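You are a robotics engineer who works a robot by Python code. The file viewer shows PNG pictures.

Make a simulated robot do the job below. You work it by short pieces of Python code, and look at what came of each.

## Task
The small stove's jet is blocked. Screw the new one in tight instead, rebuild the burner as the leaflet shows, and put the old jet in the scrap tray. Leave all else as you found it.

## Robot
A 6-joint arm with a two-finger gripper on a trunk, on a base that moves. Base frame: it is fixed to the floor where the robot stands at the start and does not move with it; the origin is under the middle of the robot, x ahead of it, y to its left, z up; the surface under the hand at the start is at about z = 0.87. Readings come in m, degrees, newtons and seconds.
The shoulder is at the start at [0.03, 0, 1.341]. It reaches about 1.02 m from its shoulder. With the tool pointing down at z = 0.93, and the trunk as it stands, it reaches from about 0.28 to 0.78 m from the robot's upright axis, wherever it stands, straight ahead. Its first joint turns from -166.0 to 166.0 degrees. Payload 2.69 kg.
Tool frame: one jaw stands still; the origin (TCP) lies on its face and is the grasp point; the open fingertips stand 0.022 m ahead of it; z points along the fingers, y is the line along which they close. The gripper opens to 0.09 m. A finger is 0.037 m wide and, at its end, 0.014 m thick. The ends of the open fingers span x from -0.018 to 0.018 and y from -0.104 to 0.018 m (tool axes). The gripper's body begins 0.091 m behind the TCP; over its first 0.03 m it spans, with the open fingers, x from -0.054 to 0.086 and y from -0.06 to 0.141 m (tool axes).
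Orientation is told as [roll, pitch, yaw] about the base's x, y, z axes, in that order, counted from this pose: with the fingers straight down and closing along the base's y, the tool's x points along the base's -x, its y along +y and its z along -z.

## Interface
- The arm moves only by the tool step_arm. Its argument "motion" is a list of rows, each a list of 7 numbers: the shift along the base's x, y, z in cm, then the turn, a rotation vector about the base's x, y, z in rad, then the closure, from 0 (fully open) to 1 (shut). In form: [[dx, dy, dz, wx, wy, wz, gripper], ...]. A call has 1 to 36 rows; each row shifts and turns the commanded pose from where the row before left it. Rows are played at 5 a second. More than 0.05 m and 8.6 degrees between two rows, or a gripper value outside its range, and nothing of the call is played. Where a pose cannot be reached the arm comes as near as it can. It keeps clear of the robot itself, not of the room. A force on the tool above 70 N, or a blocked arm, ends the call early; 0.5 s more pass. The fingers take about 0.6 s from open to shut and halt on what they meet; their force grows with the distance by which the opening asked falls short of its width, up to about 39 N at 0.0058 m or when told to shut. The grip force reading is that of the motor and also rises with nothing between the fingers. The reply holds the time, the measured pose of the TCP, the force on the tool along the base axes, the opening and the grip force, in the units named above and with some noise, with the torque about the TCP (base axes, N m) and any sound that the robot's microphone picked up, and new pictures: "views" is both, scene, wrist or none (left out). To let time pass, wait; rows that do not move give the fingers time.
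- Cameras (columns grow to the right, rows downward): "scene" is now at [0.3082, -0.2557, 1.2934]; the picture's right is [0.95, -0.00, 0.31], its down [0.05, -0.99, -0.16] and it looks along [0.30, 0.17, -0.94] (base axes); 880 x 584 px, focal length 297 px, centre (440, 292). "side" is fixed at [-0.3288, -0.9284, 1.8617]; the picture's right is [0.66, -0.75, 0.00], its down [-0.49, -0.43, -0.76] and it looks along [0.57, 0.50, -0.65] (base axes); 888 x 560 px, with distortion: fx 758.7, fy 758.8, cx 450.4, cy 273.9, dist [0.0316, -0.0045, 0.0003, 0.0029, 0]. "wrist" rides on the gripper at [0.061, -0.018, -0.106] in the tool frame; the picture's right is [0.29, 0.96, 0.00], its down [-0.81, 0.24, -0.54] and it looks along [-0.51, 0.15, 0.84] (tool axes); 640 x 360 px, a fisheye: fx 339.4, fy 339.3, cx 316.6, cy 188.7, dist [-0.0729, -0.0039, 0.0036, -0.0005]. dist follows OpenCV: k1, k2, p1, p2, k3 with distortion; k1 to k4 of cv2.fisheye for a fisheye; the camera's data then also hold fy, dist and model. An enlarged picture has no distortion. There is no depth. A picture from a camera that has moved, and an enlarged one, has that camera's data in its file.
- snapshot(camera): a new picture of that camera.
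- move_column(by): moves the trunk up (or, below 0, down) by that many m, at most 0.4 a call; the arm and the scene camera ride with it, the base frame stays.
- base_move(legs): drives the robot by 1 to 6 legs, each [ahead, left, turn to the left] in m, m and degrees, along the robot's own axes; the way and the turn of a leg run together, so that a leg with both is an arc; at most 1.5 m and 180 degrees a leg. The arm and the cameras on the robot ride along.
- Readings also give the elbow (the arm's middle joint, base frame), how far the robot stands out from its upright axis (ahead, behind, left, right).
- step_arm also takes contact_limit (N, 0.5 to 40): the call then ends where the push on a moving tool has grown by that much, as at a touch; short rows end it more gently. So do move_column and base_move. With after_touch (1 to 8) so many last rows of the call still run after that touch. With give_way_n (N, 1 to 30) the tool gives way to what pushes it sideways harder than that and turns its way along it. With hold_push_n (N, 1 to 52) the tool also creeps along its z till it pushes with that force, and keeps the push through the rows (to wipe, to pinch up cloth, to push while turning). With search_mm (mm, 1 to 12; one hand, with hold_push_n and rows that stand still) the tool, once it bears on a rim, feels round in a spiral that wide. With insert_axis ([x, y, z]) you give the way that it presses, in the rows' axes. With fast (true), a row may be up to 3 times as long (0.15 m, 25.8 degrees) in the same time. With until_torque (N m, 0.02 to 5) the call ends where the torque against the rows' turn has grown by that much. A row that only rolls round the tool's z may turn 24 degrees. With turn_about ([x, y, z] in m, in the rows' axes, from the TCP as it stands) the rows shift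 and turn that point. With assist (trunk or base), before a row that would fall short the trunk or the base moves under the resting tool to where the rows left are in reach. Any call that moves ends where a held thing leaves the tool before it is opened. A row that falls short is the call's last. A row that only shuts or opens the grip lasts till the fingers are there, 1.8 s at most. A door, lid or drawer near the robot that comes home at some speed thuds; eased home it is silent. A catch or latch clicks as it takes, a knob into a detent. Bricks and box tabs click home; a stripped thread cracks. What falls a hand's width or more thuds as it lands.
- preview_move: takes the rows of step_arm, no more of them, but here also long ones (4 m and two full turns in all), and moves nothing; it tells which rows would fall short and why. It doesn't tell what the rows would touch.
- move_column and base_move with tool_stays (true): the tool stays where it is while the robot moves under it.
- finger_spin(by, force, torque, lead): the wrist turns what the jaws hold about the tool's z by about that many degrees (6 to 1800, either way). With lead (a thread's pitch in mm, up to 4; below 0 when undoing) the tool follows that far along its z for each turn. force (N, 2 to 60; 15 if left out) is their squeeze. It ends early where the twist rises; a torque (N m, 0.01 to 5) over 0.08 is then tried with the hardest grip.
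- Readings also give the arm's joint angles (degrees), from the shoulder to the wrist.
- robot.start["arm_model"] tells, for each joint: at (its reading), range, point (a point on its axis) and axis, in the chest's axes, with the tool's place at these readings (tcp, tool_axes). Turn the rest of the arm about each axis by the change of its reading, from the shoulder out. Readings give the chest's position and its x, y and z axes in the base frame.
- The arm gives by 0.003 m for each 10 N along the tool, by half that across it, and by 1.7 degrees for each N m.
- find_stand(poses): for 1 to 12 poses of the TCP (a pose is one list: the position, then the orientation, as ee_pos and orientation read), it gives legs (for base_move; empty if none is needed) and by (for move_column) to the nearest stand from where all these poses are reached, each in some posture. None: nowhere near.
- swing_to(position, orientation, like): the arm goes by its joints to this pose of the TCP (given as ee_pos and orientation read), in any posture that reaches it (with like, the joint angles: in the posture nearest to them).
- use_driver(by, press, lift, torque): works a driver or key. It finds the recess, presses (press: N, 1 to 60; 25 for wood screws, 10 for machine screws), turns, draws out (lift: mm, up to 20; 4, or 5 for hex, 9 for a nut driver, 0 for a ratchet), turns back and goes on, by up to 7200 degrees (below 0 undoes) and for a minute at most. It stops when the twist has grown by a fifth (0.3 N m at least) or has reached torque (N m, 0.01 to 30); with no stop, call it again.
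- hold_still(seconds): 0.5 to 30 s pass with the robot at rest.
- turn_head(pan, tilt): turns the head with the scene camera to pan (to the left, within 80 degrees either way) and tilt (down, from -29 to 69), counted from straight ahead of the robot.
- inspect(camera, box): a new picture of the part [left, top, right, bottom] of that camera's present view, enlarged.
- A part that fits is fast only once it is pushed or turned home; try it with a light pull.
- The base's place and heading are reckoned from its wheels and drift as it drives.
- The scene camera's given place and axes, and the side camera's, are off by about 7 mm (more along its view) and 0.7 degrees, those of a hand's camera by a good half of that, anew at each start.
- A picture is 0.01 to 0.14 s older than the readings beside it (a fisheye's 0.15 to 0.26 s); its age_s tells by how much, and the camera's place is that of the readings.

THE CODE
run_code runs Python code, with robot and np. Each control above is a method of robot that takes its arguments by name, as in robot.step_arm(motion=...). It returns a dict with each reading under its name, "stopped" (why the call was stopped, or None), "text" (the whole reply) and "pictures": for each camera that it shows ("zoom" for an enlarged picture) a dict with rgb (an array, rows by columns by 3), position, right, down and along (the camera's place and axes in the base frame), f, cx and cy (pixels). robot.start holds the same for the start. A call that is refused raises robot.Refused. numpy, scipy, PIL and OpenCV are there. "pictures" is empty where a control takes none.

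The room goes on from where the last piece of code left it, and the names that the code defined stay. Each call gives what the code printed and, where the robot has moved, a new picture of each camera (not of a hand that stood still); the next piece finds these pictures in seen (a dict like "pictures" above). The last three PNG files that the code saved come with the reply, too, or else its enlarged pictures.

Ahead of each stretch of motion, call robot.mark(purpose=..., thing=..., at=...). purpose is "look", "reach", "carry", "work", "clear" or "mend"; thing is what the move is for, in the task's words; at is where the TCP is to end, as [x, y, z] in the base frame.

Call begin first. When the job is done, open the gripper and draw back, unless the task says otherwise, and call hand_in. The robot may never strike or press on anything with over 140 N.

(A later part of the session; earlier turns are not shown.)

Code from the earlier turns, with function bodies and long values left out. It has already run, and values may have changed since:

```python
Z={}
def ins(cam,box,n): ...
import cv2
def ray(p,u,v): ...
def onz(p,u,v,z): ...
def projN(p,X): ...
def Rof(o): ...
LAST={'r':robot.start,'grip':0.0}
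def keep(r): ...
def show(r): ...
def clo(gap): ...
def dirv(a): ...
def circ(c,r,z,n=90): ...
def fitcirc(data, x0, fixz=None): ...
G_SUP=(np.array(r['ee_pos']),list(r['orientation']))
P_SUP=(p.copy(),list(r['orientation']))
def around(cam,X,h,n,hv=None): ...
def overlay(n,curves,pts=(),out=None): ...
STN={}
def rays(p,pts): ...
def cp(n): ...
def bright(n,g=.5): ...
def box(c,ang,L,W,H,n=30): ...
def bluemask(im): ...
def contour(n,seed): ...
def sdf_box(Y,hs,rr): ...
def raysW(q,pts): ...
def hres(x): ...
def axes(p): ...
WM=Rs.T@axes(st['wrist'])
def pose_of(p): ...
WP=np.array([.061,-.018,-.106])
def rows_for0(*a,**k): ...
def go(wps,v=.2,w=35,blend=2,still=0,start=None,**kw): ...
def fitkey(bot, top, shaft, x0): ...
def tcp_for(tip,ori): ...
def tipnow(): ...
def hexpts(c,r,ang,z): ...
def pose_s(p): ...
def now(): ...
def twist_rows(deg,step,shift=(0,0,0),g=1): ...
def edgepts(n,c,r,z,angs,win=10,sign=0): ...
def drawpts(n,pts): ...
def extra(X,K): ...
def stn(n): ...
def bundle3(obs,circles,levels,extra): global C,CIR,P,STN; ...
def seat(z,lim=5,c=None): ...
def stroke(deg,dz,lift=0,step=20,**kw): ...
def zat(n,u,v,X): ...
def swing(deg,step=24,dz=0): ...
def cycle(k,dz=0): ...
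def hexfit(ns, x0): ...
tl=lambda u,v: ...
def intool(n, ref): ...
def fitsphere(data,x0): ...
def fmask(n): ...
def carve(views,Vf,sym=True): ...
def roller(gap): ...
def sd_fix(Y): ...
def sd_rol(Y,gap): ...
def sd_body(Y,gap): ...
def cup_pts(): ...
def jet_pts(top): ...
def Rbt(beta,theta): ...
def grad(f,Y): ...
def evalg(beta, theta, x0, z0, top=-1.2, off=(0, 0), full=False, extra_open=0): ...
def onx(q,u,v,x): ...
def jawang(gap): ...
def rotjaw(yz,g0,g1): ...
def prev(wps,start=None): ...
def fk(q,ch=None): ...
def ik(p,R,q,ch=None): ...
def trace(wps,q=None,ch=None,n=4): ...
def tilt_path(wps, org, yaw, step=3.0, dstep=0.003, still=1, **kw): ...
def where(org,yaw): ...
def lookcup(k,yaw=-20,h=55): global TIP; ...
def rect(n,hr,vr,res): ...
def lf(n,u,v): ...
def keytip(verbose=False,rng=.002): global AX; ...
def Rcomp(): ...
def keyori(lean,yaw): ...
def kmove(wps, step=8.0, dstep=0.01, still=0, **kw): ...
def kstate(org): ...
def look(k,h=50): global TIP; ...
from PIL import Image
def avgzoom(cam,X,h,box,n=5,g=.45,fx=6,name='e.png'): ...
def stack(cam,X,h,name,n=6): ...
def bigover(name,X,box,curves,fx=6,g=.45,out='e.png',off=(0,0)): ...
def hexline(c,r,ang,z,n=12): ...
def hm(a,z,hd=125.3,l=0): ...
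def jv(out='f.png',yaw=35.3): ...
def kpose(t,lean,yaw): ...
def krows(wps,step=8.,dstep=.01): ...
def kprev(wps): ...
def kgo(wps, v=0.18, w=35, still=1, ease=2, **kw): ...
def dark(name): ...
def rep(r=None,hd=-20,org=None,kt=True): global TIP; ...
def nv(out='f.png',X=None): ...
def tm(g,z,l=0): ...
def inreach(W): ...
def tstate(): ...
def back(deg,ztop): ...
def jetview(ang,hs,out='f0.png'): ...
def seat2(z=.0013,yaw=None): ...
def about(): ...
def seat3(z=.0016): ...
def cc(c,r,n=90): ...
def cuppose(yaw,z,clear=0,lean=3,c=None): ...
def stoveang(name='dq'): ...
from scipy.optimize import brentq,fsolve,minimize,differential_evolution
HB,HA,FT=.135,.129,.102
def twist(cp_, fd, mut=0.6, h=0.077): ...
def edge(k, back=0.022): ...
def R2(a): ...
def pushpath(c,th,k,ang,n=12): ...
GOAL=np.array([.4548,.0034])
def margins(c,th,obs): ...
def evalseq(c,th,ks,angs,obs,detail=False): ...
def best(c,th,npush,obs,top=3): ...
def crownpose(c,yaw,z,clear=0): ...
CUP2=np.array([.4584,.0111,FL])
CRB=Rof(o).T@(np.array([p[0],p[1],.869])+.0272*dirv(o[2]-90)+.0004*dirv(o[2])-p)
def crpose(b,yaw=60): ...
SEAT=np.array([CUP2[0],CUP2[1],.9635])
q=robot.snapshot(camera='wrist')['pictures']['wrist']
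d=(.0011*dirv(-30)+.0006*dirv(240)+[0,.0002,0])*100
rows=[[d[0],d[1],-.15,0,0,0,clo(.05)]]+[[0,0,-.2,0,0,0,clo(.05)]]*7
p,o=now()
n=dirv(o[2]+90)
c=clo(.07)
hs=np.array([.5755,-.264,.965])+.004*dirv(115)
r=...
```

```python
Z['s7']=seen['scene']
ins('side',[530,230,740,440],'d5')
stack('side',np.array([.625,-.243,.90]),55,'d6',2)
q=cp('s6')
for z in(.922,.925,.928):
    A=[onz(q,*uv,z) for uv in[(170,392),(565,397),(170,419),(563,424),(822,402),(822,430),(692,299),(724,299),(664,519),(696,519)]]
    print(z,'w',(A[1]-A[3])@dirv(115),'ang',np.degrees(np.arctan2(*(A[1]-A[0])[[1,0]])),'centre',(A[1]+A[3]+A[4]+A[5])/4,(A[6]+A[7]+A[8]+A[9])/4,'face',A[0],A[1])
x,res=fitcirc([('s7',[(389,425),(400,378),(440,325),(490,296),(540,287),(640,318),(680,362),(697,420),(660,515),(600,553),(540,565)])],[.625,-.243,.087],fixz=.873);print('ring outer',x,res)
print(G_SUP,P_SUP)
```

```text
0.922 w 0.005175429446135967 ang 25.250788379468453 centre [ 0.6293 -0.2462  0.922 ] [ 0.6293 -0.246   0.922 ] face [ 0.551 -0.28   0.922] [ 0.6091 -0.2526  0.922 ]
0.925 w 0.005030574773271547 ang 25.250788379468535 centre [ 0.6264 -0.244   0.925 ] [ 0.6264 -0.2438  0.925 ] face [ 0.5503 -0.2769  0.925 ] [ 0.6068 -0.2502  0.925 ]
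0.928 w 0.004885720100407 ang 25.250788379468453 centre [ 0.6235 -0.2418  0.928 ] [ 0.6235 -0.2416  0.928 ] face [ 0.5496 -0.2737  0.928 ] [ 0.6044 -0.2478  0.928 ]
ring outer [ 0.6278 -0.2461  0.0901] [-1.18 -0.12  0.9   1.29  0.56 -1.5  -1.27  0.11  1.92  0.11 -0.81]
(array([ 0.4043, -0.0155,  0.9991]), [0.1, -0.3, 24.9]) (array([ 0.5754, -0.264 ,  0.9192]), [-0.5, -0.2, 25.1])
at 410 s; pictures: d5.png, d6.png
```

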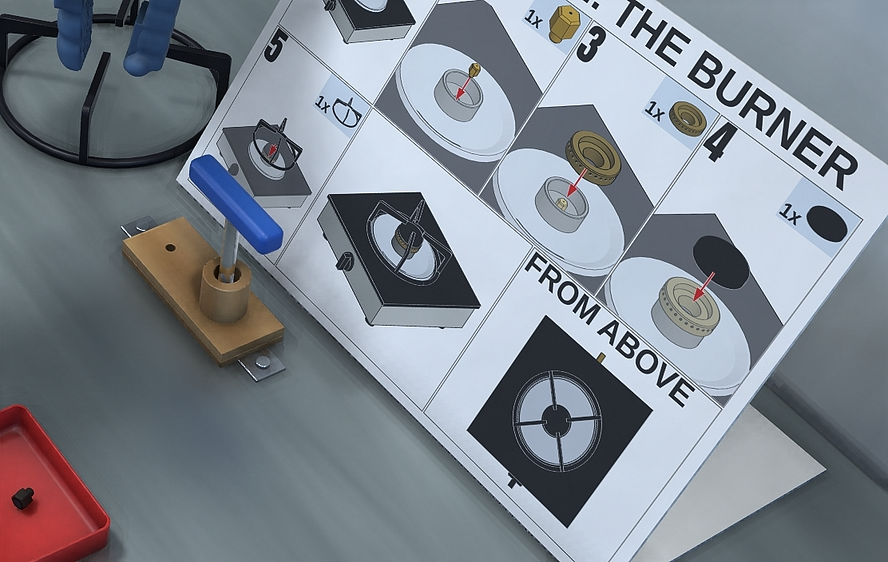

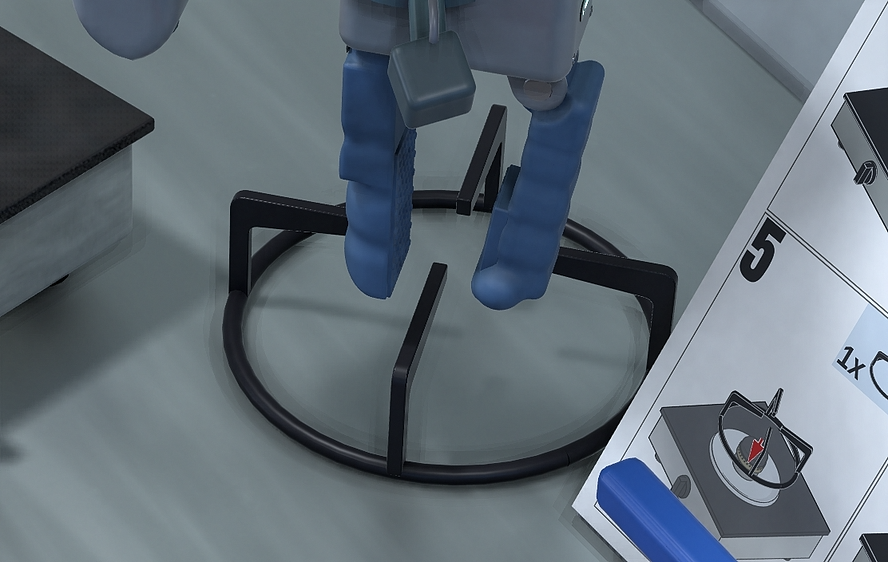

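```python
def tri2(a,ua,b,ub):
    o1,d1=ray(cp(a),*ua);o2,d2=ray(cp(b),*ub);t=np.linalg.lstsq(np.stack([d1,-d2],1),o2-o1,rcond=None)[0];A,B=o1+t[0]*d1,o2+t[1]*d2;return A,np.linalg.norm(A-B)
print(tri2('s6',(564,410),'d6',(440,263)))
print(tri2('s6',(822,416),'d6',(464,199)))
x,res=fitcirc([('d6',[(223,340),(232,380),(270,430),(340,468),(450,484),(540,475),(590,458)])],[.625,-.243,.087],fixz=.8715);print('ring outer side',x,res)
q=cp('s7');print([onz(q,*uv,.9245) for uv in[(378,514),(531,516),(629,519),(788,520),(588,474),(603,318)]])
```

```text
(array([ 0.6073, -0.2519,  0.9256]), np.float64(0.00023815199903254092))
(array([ 0.644 , -0.2349,  0.9258]), np.float64(0.000526963028593774))
ring outer side [ 0.6252 -0.2424  0.0873] [-0.65 -0.03  1.09  0.63 -1.67 -0.35  0.98]
[array([ 0.5504, -0.2795,  0.9245]), array([ 0.6076, -0.2525,  0.9245]), array([ 0.6446, -0.236 ,  0.9245]), array([ 0.7035, -0.2077,  0.9245]), array([ 0.6186, -0.2251,  0.9245]), array([ 0.5903, -0.1671,  0.9245])]
at 410 s; pictures: none, as the robot has not moved
```

```python
SC=np.array([.6257,-.2434,.869]);gs=np.array([SC[0],SC[1],.9185])+.055*dirv(205.1)+.0025*dirv(115.1)
robot.mark(purpose='reach',thing='pan support',at=gs.round(4).tolist())
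r=go([(gs+.0035*dirv(115)+[0,0,.02],[0,0,25.1],clo(.026)),(gs+.003*dirv(115),[0,0,25.1],clo(.022),.05)],v=.09,blend=2)
p,o=now();d=(gs-p)*100;print('off',-d*10)
r=keep(robot.step_arm(motion=[[d[0],d[1],d[2],0,0,0,clo(.014)],[0,0,0,0,0,0,1],[0,0,0,0,0,0,1]]));LAST['grip']=1;show(r);print(now())
stack('side',np.array([.625,-.243,.90]),55,'d7',2)
```

```text
t 412.9 pos [0.5746, -0.2612, 0.9192] ori [-0.1, -0.2, 25.0] F [-0.5, -0.6, -0.8] T [0.02, 0.01, 0.0] gap 0.0214 gf 0.1 stopped None J [25.6, 50.7, 0.0, 91.7, 0.1, 37.2, -50.7]
    ["joints allow a turn about the tool's z of: [220.0, -120.0]"]
  cam-pose [ 0.5748 -0.2618  0.9179] [-0.1884 -0.1558 25.0039]
off [-0.0533  2.6861 -0.6422]
t 413.8 pos [0.5753, -0.263, 0.919] ori [-0.2, -0.2, 25.0] F [-0.8, -0.5, -0.6] T [-0.06, -0.1, -0.02] gap 0.0059 gf 38.1 stopped None J [25.8, 50.8, 0.0, 91.6, 0.1, 37.2, -50.9]
    ['mean force: [-0.44, -0.39, -0.34]', "joints allow a turn about the tool's z of: [220.0, -120.0]"]
(array([ 0.5744, -0.2645,  0.9178]), array([-0.2109, -0.1775, 24.9386]))
at 414 s; pictures: scene, wrist, side, d7.png
```

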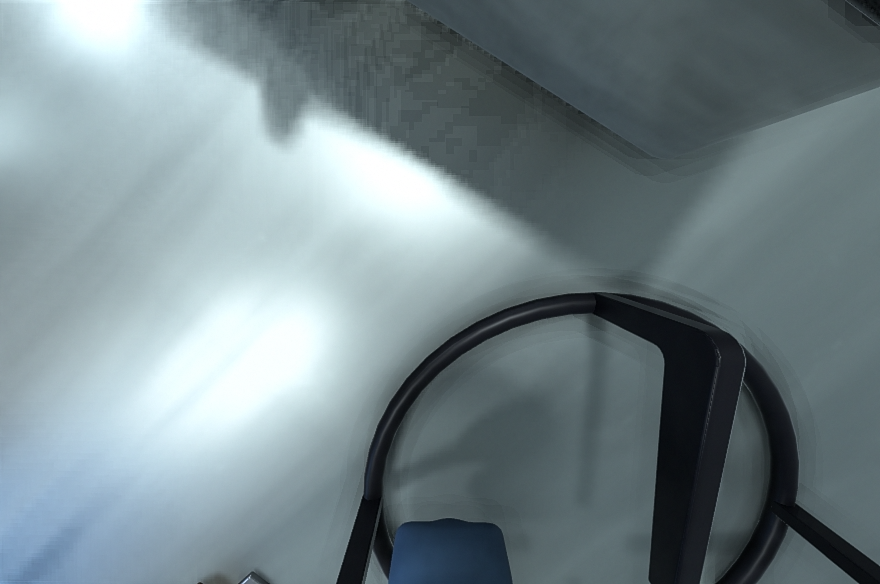

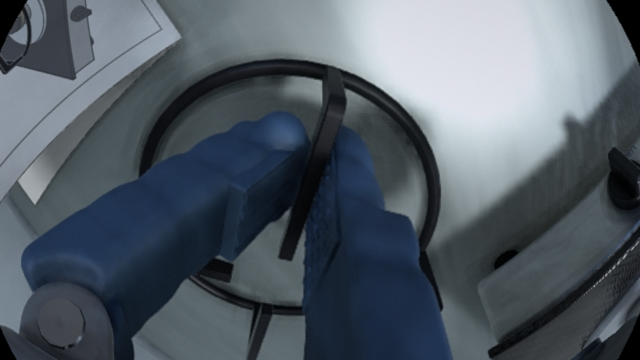

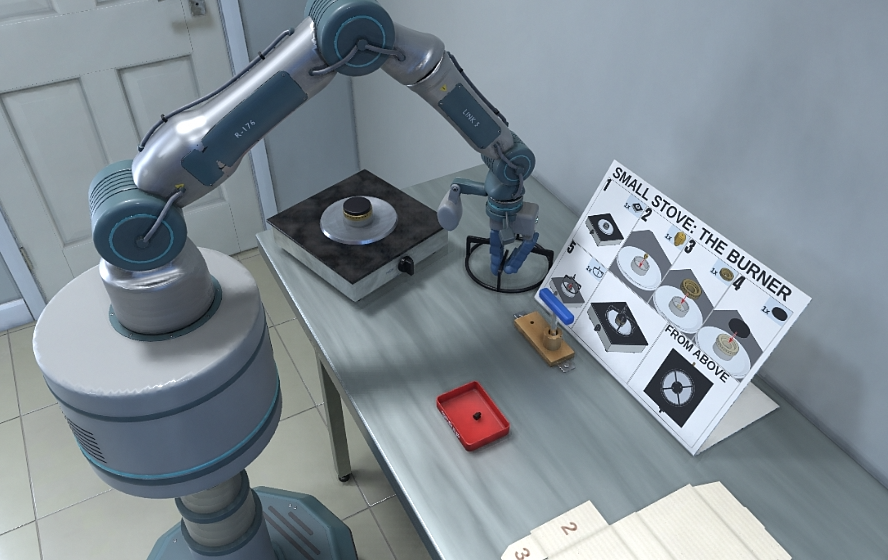

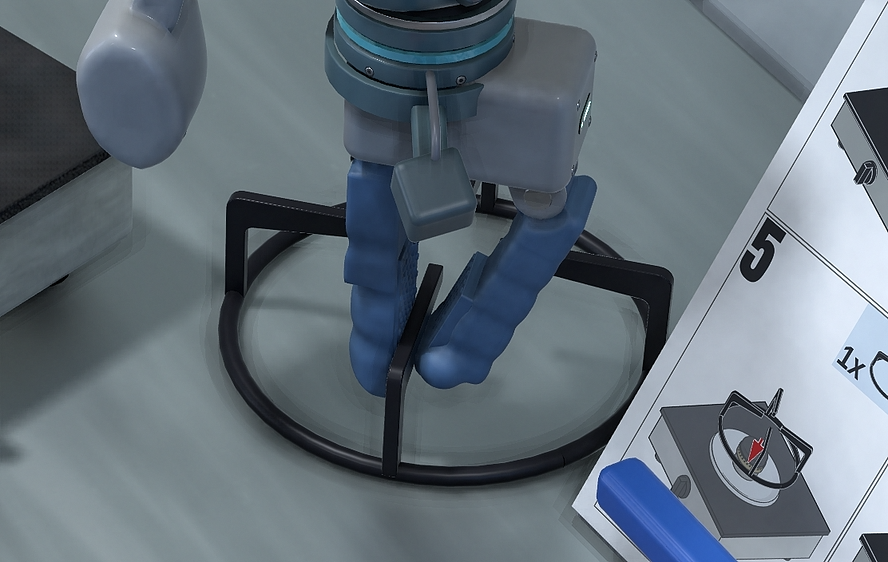

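```python
def stovepose(c,th,name='dq',rng=8,rc=.012,out='oq'):
    q=around('side',np.array([c[0],c[1],.94]),130,name,90);q=cp(name)
    g=cv2.GaussianBlur(np.sqrt(q['rgb'].astype(np.float32)).mean(2),(0,0),1.2);gx=cv2.Sobel(g,cv2.CV_32F,1,0)/8;gy=cv2.Sobel(g,cv2.CV_32F,0,1)/8
    cam=q['position'][:2]
    def cv_(x):
        R=R2(x[2]);K=x[:2]+np.array([[HB,HA],[-HB,HA],[-HB,-HA],[HB,-HA],[HB,HA]])@R.T;o=[]
        for k in range(4):
            m=(K[k]+K[k+1])/2;z=.9445 if (m-x[:2])@(cam-m)>0 else .949
            L=K[k]+np.linspace(.03,.97,40)[:,None]*(K[k+1]-K[k]);o.append(np.c_[L,np.full(40,z)])
        return o
    def sc(x):
        s=0
        for c in cv_(np.array(x)):
            c=projN(q,c);T=c[-1]-c[0];N=np.array([T[1],-T[0]])/np.linalg.norm(T);c=c.astype(np.float32)
            s+=np.minimum(np.abs(cv2.remap(gx,c[:,0:1],c[:,1:2],1).ravel()*N[0]+cv2.remap(gy,c[:,0:1],c[:,1:2],1).ravel()*N[1]),.6).sum()
        return s
    b=max((sc([c[0]+dx,c[1]+dy,th+a]),c[0]+dx,c[1]+dy,th+a) for a in np.arange(-rng,rng+.1,1.) for dx in np.arange(-rc,rc+1e-4,.002) for dy in np.arange(-rc,rc+1e-4,.002))
    b=max((sc([b[1]+dx,b[2]+dy,b[3]+a]),b[1]+dx,b[2]+dy,b[3]+a) for a in np.arange(-1,1.1,.2) for dx in np.arange(-.002,.0021,.0005) for dy in np.arange(-.002,.0021,.0005))
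    overlay(name,cv_(np.array(b[1:])),[],out);print('stove',np.round(b,4));return np.array(b[1:3]),b[3]
cS,thS=stovepose(CUP2,266.8,rng=4,rc=.006)
q=cp('s7');A,B=onz(q,360,0,.949),onz(q,680,197,.949);print('edge heading by the scene camera',np.degrees(np.arctan2(*(B-A)[[1,0]]))+270)
p,o=now();SUPB=Rof(o).T@(np.array([p[0],p[1],.869])+.055*dirv(25)+.004*dirv(-65)-p);OS=o.copy()
def suppose(b,yaw):
    o=[OS[0],OS[1],yaw];return np.array(b)-Rof(o)@SUPB,o
YS=24.8+thS-160;SS=np.array([CUP2[0],CUP2[1],.949]);s0=p+Rof(o)@SUPB
WS=[(s0+[-.002,.005,.05],25),(s0+[-.01,.02,.125],30),(np.array([.55,-.12,1.025]),75),(SS+[.012,-.02,.072],YS-8),(SS+[0,0,.05],YS),(SS+[0,0,.018],YS)]
prev([suppose(*w) for w in WS]+[suppose(SS,YS)]);print(YS,suppose(SS,YS))
```

```text
stove [ 90.4641   0.4589   0.0126 266.6   ]
edge heading by the scene camera 267.03095139579216
every row is in reach
131.40000000000003 (array([ 0.4918, -0.0328,  0.9978]), [np.float64(-0.21088036844239869), np.float64(-0.1774616325812459), np.float64(131.40000000000003)])
at 414 s; pictures: scene, wrist, side, dq.png, oq.png
```

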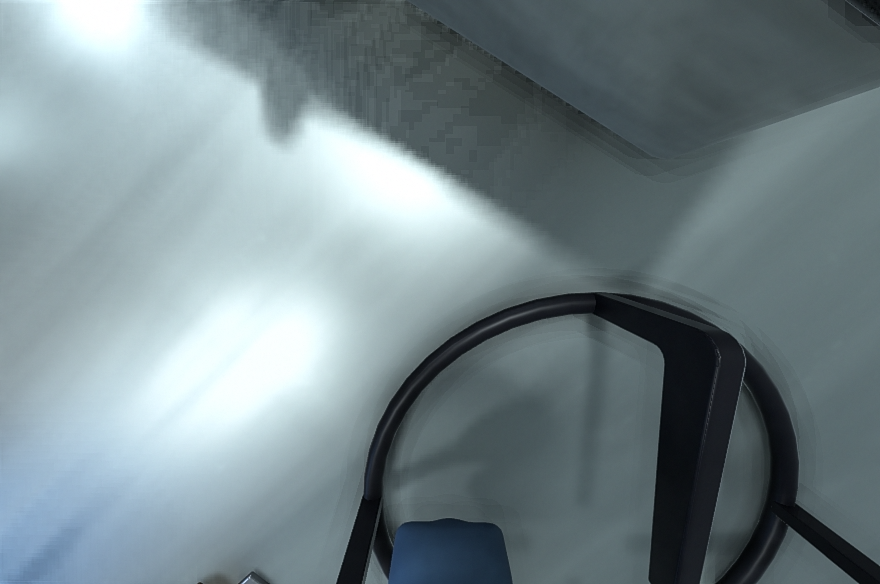

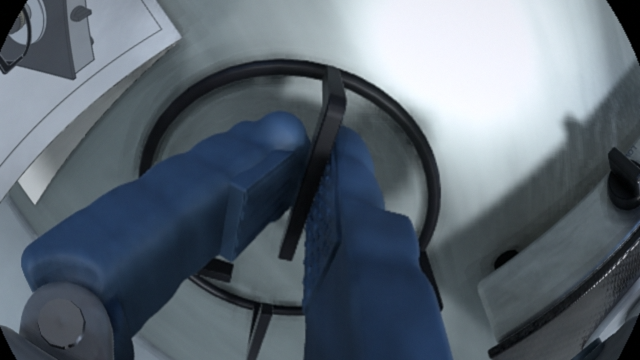

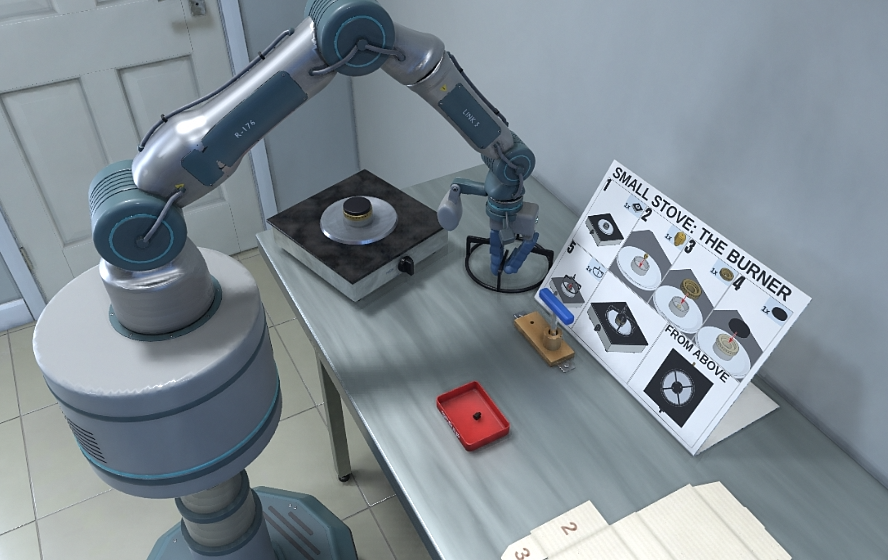

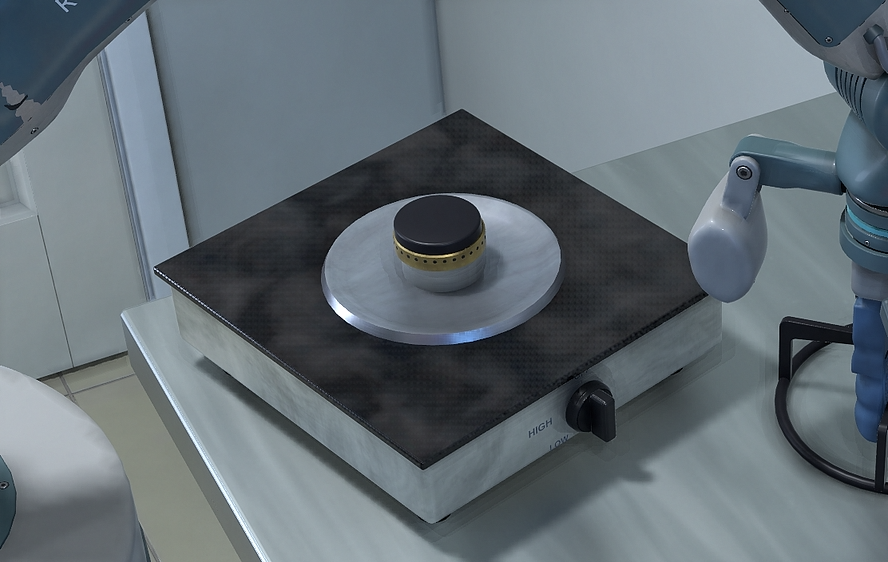

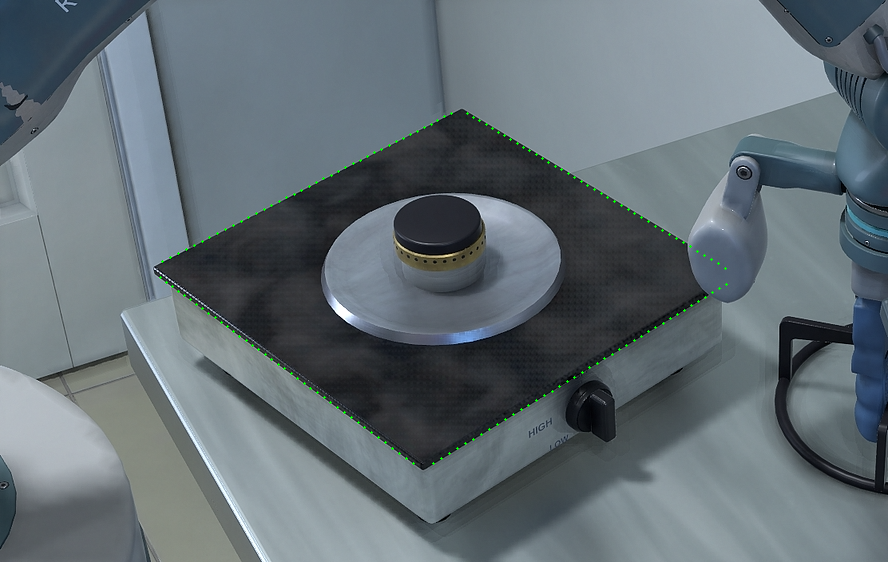

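```python
YS=131.6
WS=[(s0+[-.001,.004,.05],25,.12),(s0+[-.003,.008,.115],27,.16),(np.array([.585,-.17,1.02]),58,.2),(np.array([.52,-.07,1.025]),92,.2),(SS+[.012,-.016,.072],YS-8,.2),(SS+[0,0,.05],YS,.1),(SS+[0,0,.016],YS,.07)]
robot.mark(purpose='carry',thing='pan support',at=suppose(SS,YS)[0].round(4).tolist())
r=go([(*suppose(b,y),1,v) for b,y,v in WS],w=36,blend=3,still=2)
p,o=now();print('off',(p+Rof(o)@SUPB-SS)*1000)
stack('side',SS+[0,0,.03],70,'d8',2);Z['s8']=robot.snapshot(camera='scene')['pictures']['scene']
```

```text
t 419.1 pos [0.4908, -0.0301, 1.0148] ori [0.1, -0.3, 131.7] F [-0.3, 0.1, -4.0] T [-0.15, -0.16, -0.01] gap 0.0059 gf 38.6 stopped None J [3.9, 27.5, 0.0, 119.5, 0.4, 33.1, -136.0]
    ['mean force: [0.25, -0.26, -4.13]', "joints allow a turn about the tool's z of: [310.0, -30.0]"]
  cam-pose [ 0.4923 -0.0298  1.014 ] [  0.0088  -0.3705 131.6911]
off [ 0.0592  2.7779 16.3924]
at 419 s; pictures: scene, wrist, side, d8.png
```

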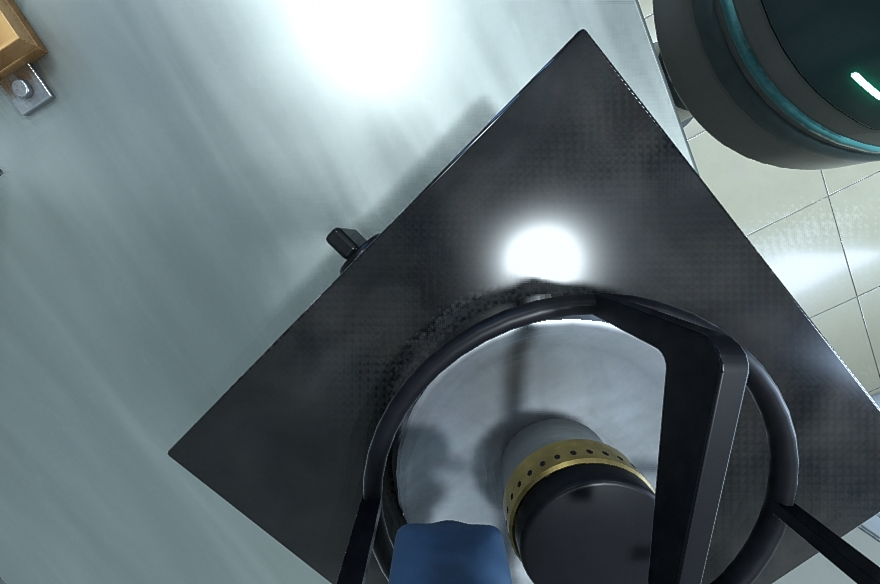

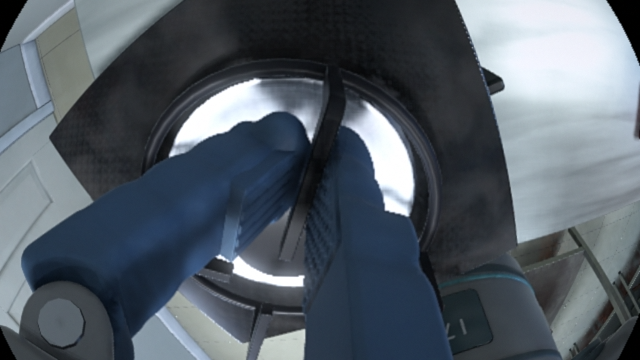

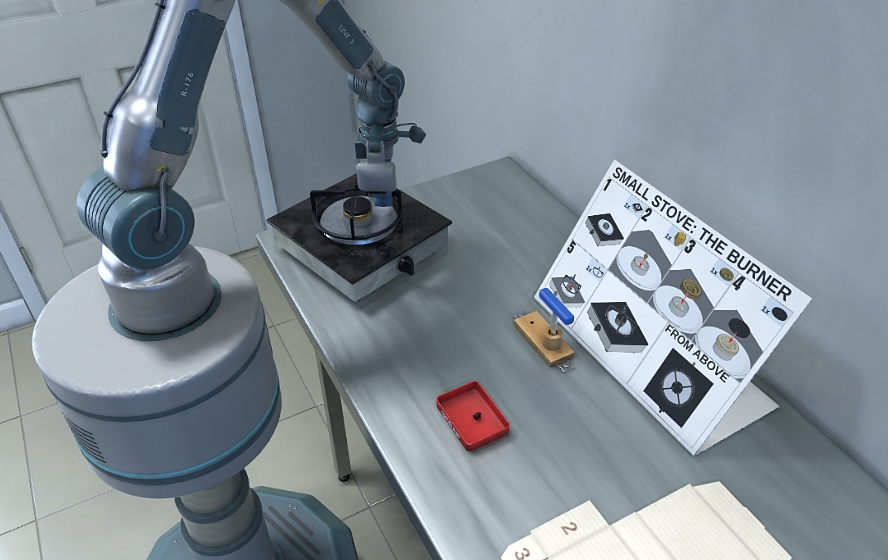

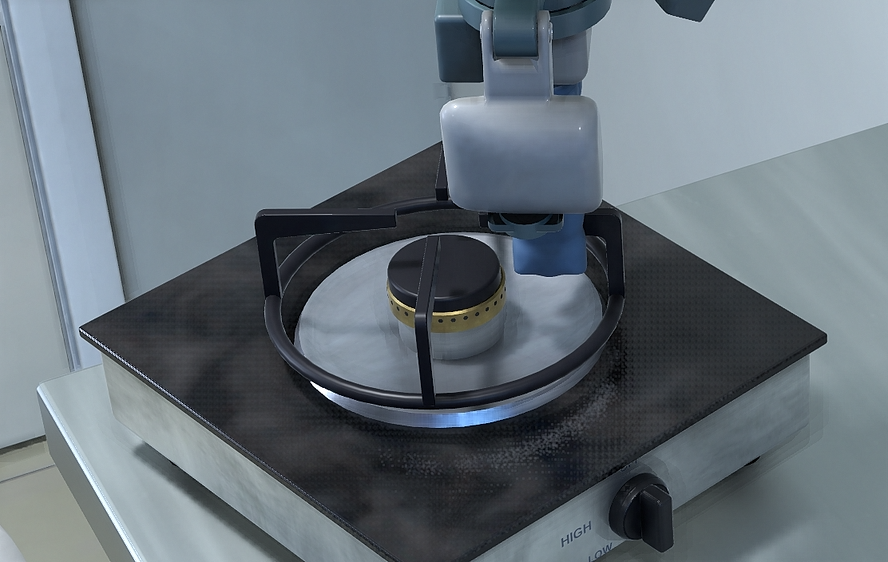

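```python
p,o=now();b=p+Rof(o)@SUPB
overlay('s8',[circ(b,.0885,b[2]+.0035,160),circ(b,.0805,b[2]+.0035,160),circ(CUP2,.0287,.9708)],[],'o1')
overlay('d8',[circ(b,.0885,b[2]+.0035,160),circ(b,.0805,b[2]+.0035,160),circ(CUP2,.079,.949,160)],[],'o2')
xs,res=fitcirc([('d8',[(264,318),(275,350),(310,381),(370,402),(440,408),(520,400),(580,373),(615,336),(625,305)])],[.458,.011,.088],fixz=b[2]+.002);print('ring side',xs,res,xs[:2]-CUP2[:2])
xb,res=fitcirc([('d8',[(318,394),(360,413),(410,424),(450,427),(500,422),(550,404),(590,375)])],[.458,.011,.079],fixz=.949);print('bowl side',xb,res)
x,res=fitcirc([('s8',[(363,475),(378,420),(420,364),(490,315),(560,295),(650,304),(765,370),(792,425),(798,475)])],[.458,.011,.088],fixz=b[2]+.0035);print('ring scene',x,res,x[:2]-CUP2[:2])
```

```text
ring side [0.4611 0.0145 0.0898] [ 0.48  0.72  0.05 -1.57 -1.93  1.87  2.07  0.06 -1.76] [0.0027 0.0034]
bowl side [0.4643 0.0155 0.0823] [ 0.99 -0.9  -1.16  0.07  1.25  0.54 -0.8 ]
ring scene [0.4594 0.0165 0.0923] [-0.66  0.32  0.1   0.7   0.58 -1.54  0.19  0.06  0.25] [0.001  0.0054]
at 419 s; pictures: o1.png, o2.png
```

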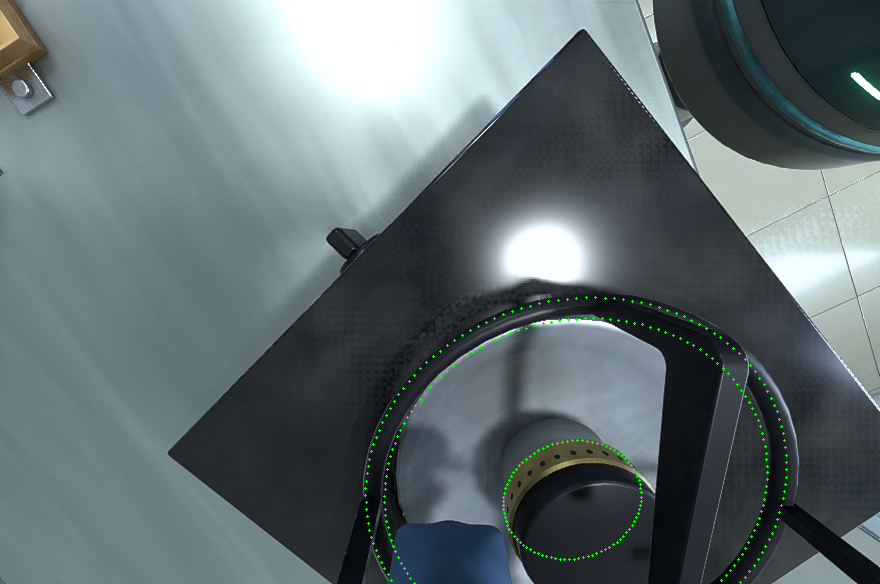

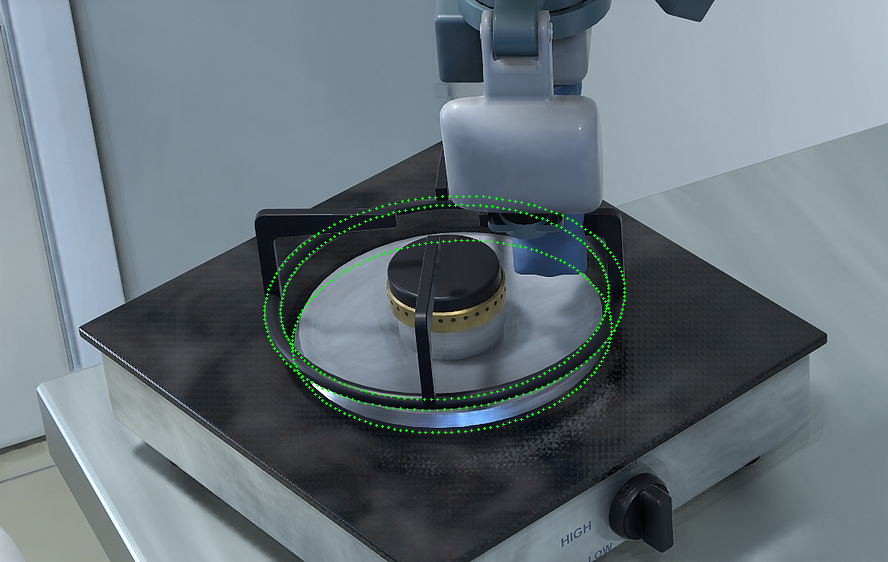

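```python
robot.mark(purpose='carry',thing='pan support',at=suppose(SS,YS)[0].round(4).tolist())
off=np.array([.0001,-.0004,0])
r=go([(*suppose(SS+off+[0,0,.011],YS),1,.02),(*suppose(SS+off+[0,0,-.002],YS),1,.014)],blend=1,contact_limit=4.5)
p,o=now();print('off',(p+Rof(o)@SUPB-SS)*1000)
stack('side',SS+[0,0,.03],70,'d8',2)
```

```text
t 420.9 pos [0.4904, -0.0342, 0.998] ori [-0.6, -0.3, 131.8] F [0.3, -1.5, -1.8] T [0.09, -0.06, -0.03] gap 0.0059 gf 38.6 stopped None J [4.5, 29.2, 0.0, 120.0, 1.3, 30.3, -137.4]
    ["joints allow a turn about the tool's z of: [310.0, -30.0]"]
  cam-pose [ 0.4927 -0.033   0.998 ] [ -0.6778  -0.2778 131.7732]
off [ 0.822  -0.1157  0.337 ]
at 421 s; pictures: scene, wrist, side, d8.png
```

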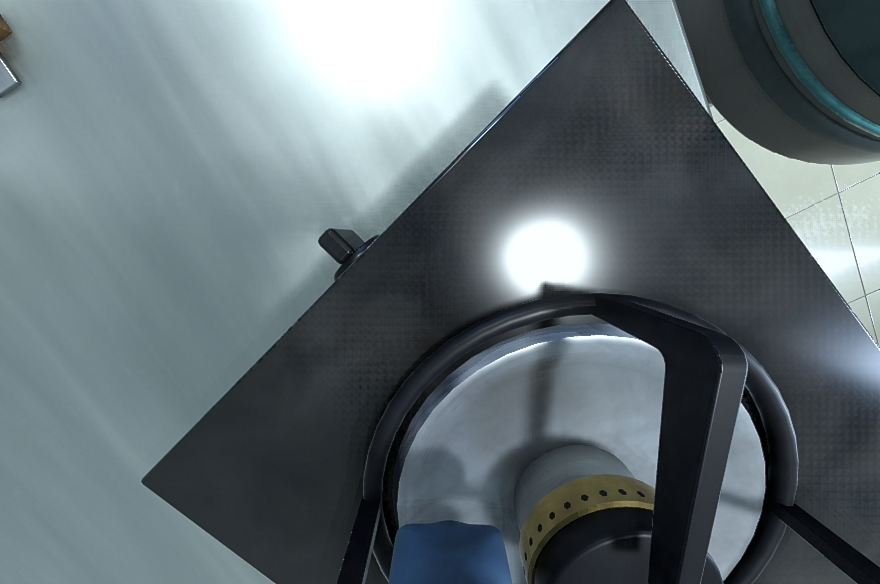

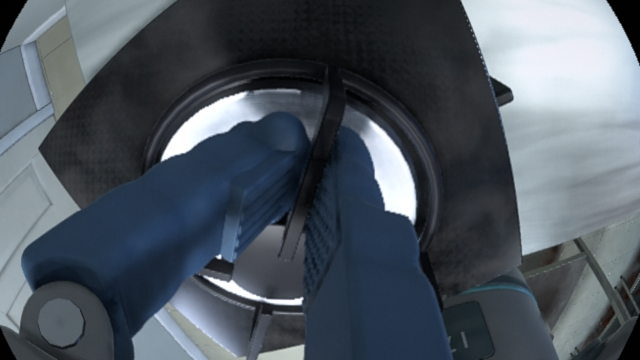

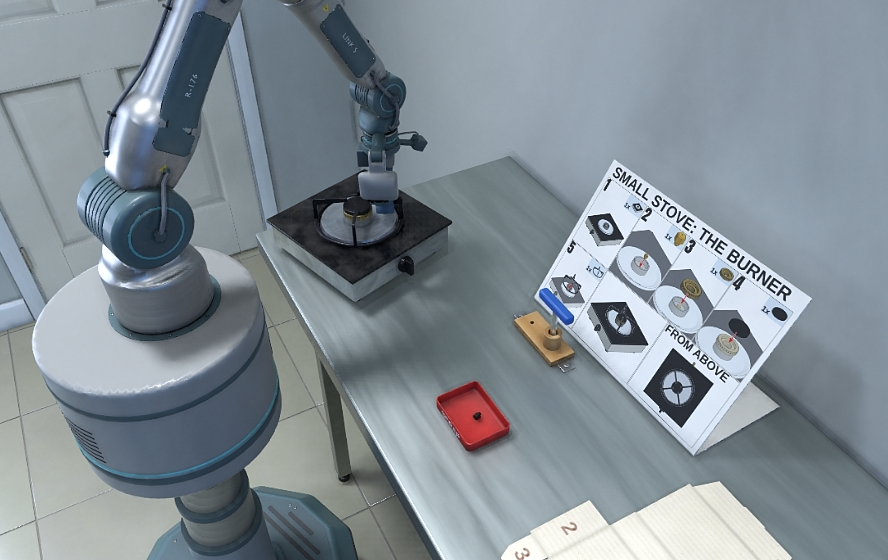

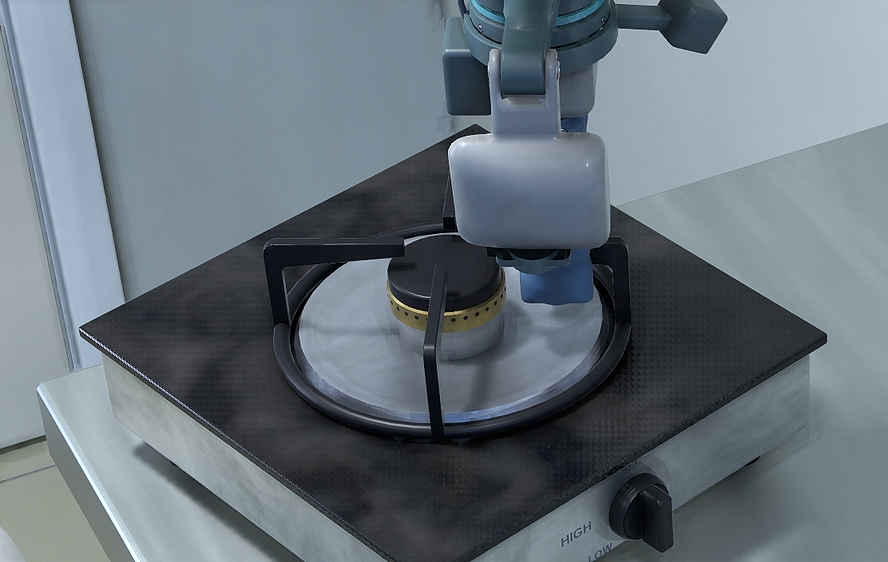

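```python
BACK=.027
from scipy.interpolate import interp1d
PH=np.arange(-18,25,3.);VT={}
for k in(0,1,2,3):
    c_,n,t=edge(k,BACK);VT[k]=interp1d(PH,np.array([twist(c_,-n*np.cos(np.radians(f))+t*np.sin(np.radians(f))) for f in PH]),axis=0)
def ppath(c,th,k,ang,phi,n=12):
    v=VT[k](np.clip(phi,-18,24))[:2];cor=np.array([v[1],-v[0]]);Pw=c+R2(th)@cor
    A=th-np.linspace(0,ang,n);return np.array([Pw-R2(a)@cor for a in A]),A
def run2(c,th,seq,detail=False):
    mm=[9,9,9];rr=[]
    for k,a,f in seq:
        Cs,As=ppath(c,th,k,a,f,10);c_,n,t=edge(k,BACK)
        for cc_,aa in zip(Cs,As):
            mm=np.minimum(mm,margins(cc_,aa,['leaf','hold']));rr.append(np.hypot(*(cc_+R2(aa)@(c_+n*.018))))
        if detail:print(' edge',k,'by %.1f phi %.1f'%(a,f),'from',(c+R2(th)@c_).round(3),'to',(Cs[-1]+R2(As[-1])@c_).round(3),'centre',Cs[-1].round(3),'th %.1f'%As[-1])
        c,th=Cs[-1],As[-1]
    return c,th,mm,min(rr),max(rr)
cS=CUP2[:2].copy();thS=266.8
for f1 in(0,5,10,15):
  for f2 in(-15,-10,-5,0):
    s=minimize(lambda a:np.hypot(*(run2(cS,thS,[(2,a[0],f1),(1,106.8-a[0],f2)])[0]-GOAL)),[55.],method='Nelder-Mead');a=s.x[0]
    e,t_,mm,r0,r1=run2(cS,thS,[(2,a,f1),(1,106.8-a,f2)]);print(f1,f2,'a1 %.1f'%a,'err',(e-GOAL).round(3),'margins',np.round(mm,3),round(r0,3),round(r1,3))
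for k in(1,2):print(k,[(f,np.round(VT[k](f),3)) for f in(-15,-10,-5,0,5,10,15)])
```

```text
0 -15 a1 63.3 err [-0.013  0.001] margins [0.027 0.071 0.136] 0.306 0.651
0 -10 a1 60.0 err [-0.035 -0.001] margins [0.016 0.073 0.136] 0.286 0.65
0 -5 a1 56.7 err [-0.058 -0.009] margins [0.003 0.071 0.136] 0.268 0.65
0 0 a1 54.0 err [-0.079 -0.022] margins [-0.009  0.071  0.136] 0.254 0.65
5 -15 a1 64.4 err [ 0.009 -0.   ] margins [0.027 0.069 0.12 ] 0.327 0.667
5 -10 a1 61.1 err [-0.013 -0.001] margins [0.027 0.069 0.12 ] 0.307 0.667
5 -5 a1 57.8 err [-0.037 -0.008] margins [0.022 0.069 0.12 ] 0.287 0.667
5 0 a1 55.3 err [-0.058 -0.021] margins [0.01  0.069 0.12 ] 0.272 0.668
10 -15 a1 64.8 err [ 0.019 -0.   ] margins [0.027 0.067 0.112] 0.337 0.675
10 -10 a1 61.4 err [-0.003 -0.   ] margins [0.027 0.068 0.112] 0.315 0.675
10 -5 a1 58.1 err [-0.027 -0.007] margins [0.027 0.069 0.112] 0.295 0.676
10 0 a1 55.6 err [-0.049 -0.019] margins [0.018 0.068 0.113] 0.279 0.675
15 -15 a1 65.0 err [0.024 0.   ] margins [0.027 0.066 0.108] 0.341 0.68
15 -10 a1 61.5 err [0.001 0.   ] margins [0.027 0.067 0.108] 0.32 0.679
15 -5 a1 58.2 err [-0.023 -0.006] margins [0.027 0.068 0.108] 0.299 0.68
15 0 a1 55.7 err [-0.045 -0.019] margins [0.022 0.067 0.109] 0.283 0.679
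1 [(-15, array([-0.01 , -0.204,  0.502])), (-10, array([ 0.02 , -0.18 ,  0.477])), (-5, array([ 0.048, -0.155,  0.452])), (0, array([ 0.073, -0.13 ,  0.426])), (5, array([ 0.086, -0.116,  0.402])), (10, array([ 0.092, -0.11 ,  0.381])), (15, array([ 0.095, -0.107,  0.365]))]
2 [(-15, array([ 0.217, -0.013,  0.515])), (-10, array([0.19 , 0.018, 0.49 ])), (-5, array([0.161, 0.046, 0.463])), (0, array([0.134, 0.071, 0.437])), (5, array([0.118, 0.086, 0.411])), (10, array([0.111, 0.092, 0.388])), (15, array([0.107, 0.096, 0.371]))]
at 421 s; pictures: none, as the robot has not moved
```

```python
def pusher(c,th,k,out=0,z=.948,tb=.031):
    c_,n,t=edge(k,tb);P=c+R2(th)@(c_+n*(.0168+out));y=(th+90*k+180)%360-180
    return np.array([P[0],P[1],z]),[0,0,y]
p,o=now();n=dirv(o[2]+90);c=clo(.022)
a0,oa=pusher(cS,thS,2,.008)
Cs,As=ppath(cS,thS,2,61.4,10,5);Cs2,As2=ppath(Cs[-1],As[-1],1,45.4,-10,5)
r=prev([(p+[0,0,.05],o),(a0+[0,0,.08],oa),(a0,oa)]+[pusher(c_,a_,2) for c_,a_ in zip(Cs,As)]+[pusher(Cs[-1],As[-1],2,.01,.995),pusher(Cs[-1],As[-1],1,.01,.995)]+[pusher(c_,a_,1) for c_,a_ in zip(Cs2,As2)])
if 'every row' in r['text']:
    robot.mark(purpose='clear',thing='pan support',at=(p+.003*n+[0,0,.05]).round(4).tolist())
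    r=go([(p+[0,0,.0002],None,clo(.014),.001),(p+.0035*n+[0,0,.0005],None,c,.012),(p+.0035*n+[0,0,.05],None,c,.1)],blend=2)
    stack('side',SS+[0,0,.03],70,'d8',2)
    robot.mark(purpose='mend',thing='small stove, turned by the earlier mishap',at=a0.round(4).tolist())
    r=go([(np.array([.53,.07,1.05]),[0,0,108],1),(a0+[0,0,.06],oa,1),(a0,oa,1,.09)],v=.18,blend=3,still=1)
    around('side',a0,50,'d1')
```

```text
would fall short: row 15 (row 15: joint 3 at its end (1 is at the shoulder); short by 0.016 m and 3.0 degrees; the last pose is in reach with the trunk moved by 0.1 m; with assist the robot looks for a place from which the rows are in reach)
at 421 s; pictures: scene, wrist, side
```

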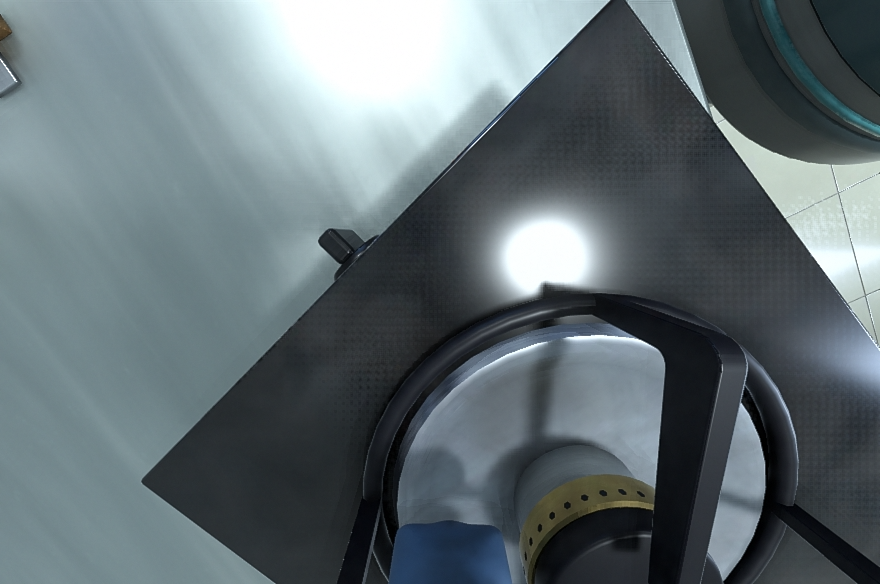

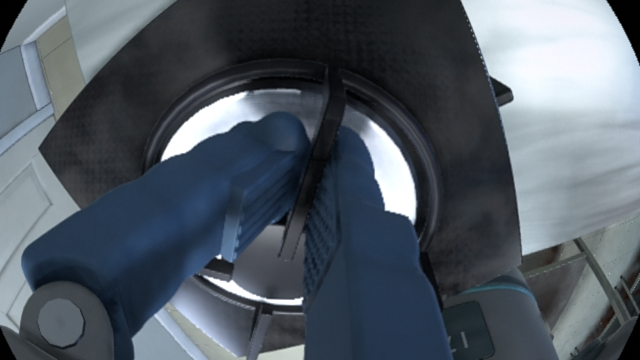

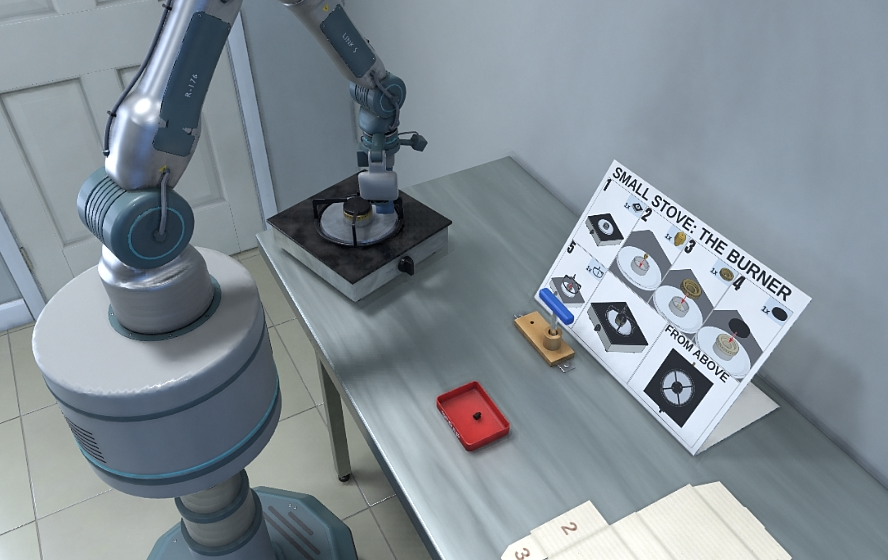

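```python
p,o=now();n=dirv(o[2]+90);c=clo(.022)
robot.mark(purpose='clear',thing='pan support',at=(p+.003*n+[0,0,.135]).round(4).tolist())
r=go([(p+[0,0,.0002],None,clo(.014),.001),(p+.0035*n+[0,0,.0005],None,c,.012)],blend=2)
r=keep(robot.move_column(by=.135));show(r)
stack('side',SS+[0,0,.03],70,'d8',2);Z['s9']=robot.snapshot(camera='scene')['pictures']['scene'];Image.fromarray(Z['s9']['rgb']).save('s9.png')
p,o=now()
r=prev([(a0+[0,0,.08],oa),(a0,oa)]+[pusher(c_,a_,2) for c_,a_ in zip(Cs,As)]+[pusher(Cs[-1],As[-1],2,.01,.995),pusher(Cs[-1],As[-1],1,.01,.995)]+[pusher(c_,a_,1) for c_,a_ in zip(Cs2,As2)])
```

```text
t 423.5 pos [0.489, -0.0357, 0.9984] ori [-0.1, -0.1, 131.9] F [0.0, 0.6, -0.4] T [-0.02, -0.01, 0.03] gap 0.0215 gf 0.1 stopped None J [4.6, 29.2, 0.0, 120.2, 0.4, 30.4, -136.7]
    ["joints allow a turn about the tool's z of: [310.0, -30.0]"]
  cam-pose [ 0.4906 -0.0358  0.9977] [ -0.2214  -0.0715 131.7171]
t 425.7 pos [0.4891, -0.0357, 1.1325] ori [-0.1, -0.1, 131.9] F [-0.5, 0.1, -0.9] T [0.02, 0.0, -0.01] gap 0.0215 gf 0.1 stopped None J [4.6, 29.2, 0.0, 120.4, 0.4, 30.2, -136.6]
every row is in reach
at 426 s; pictures: scene, wrist, side, d8.png, s9.png
```

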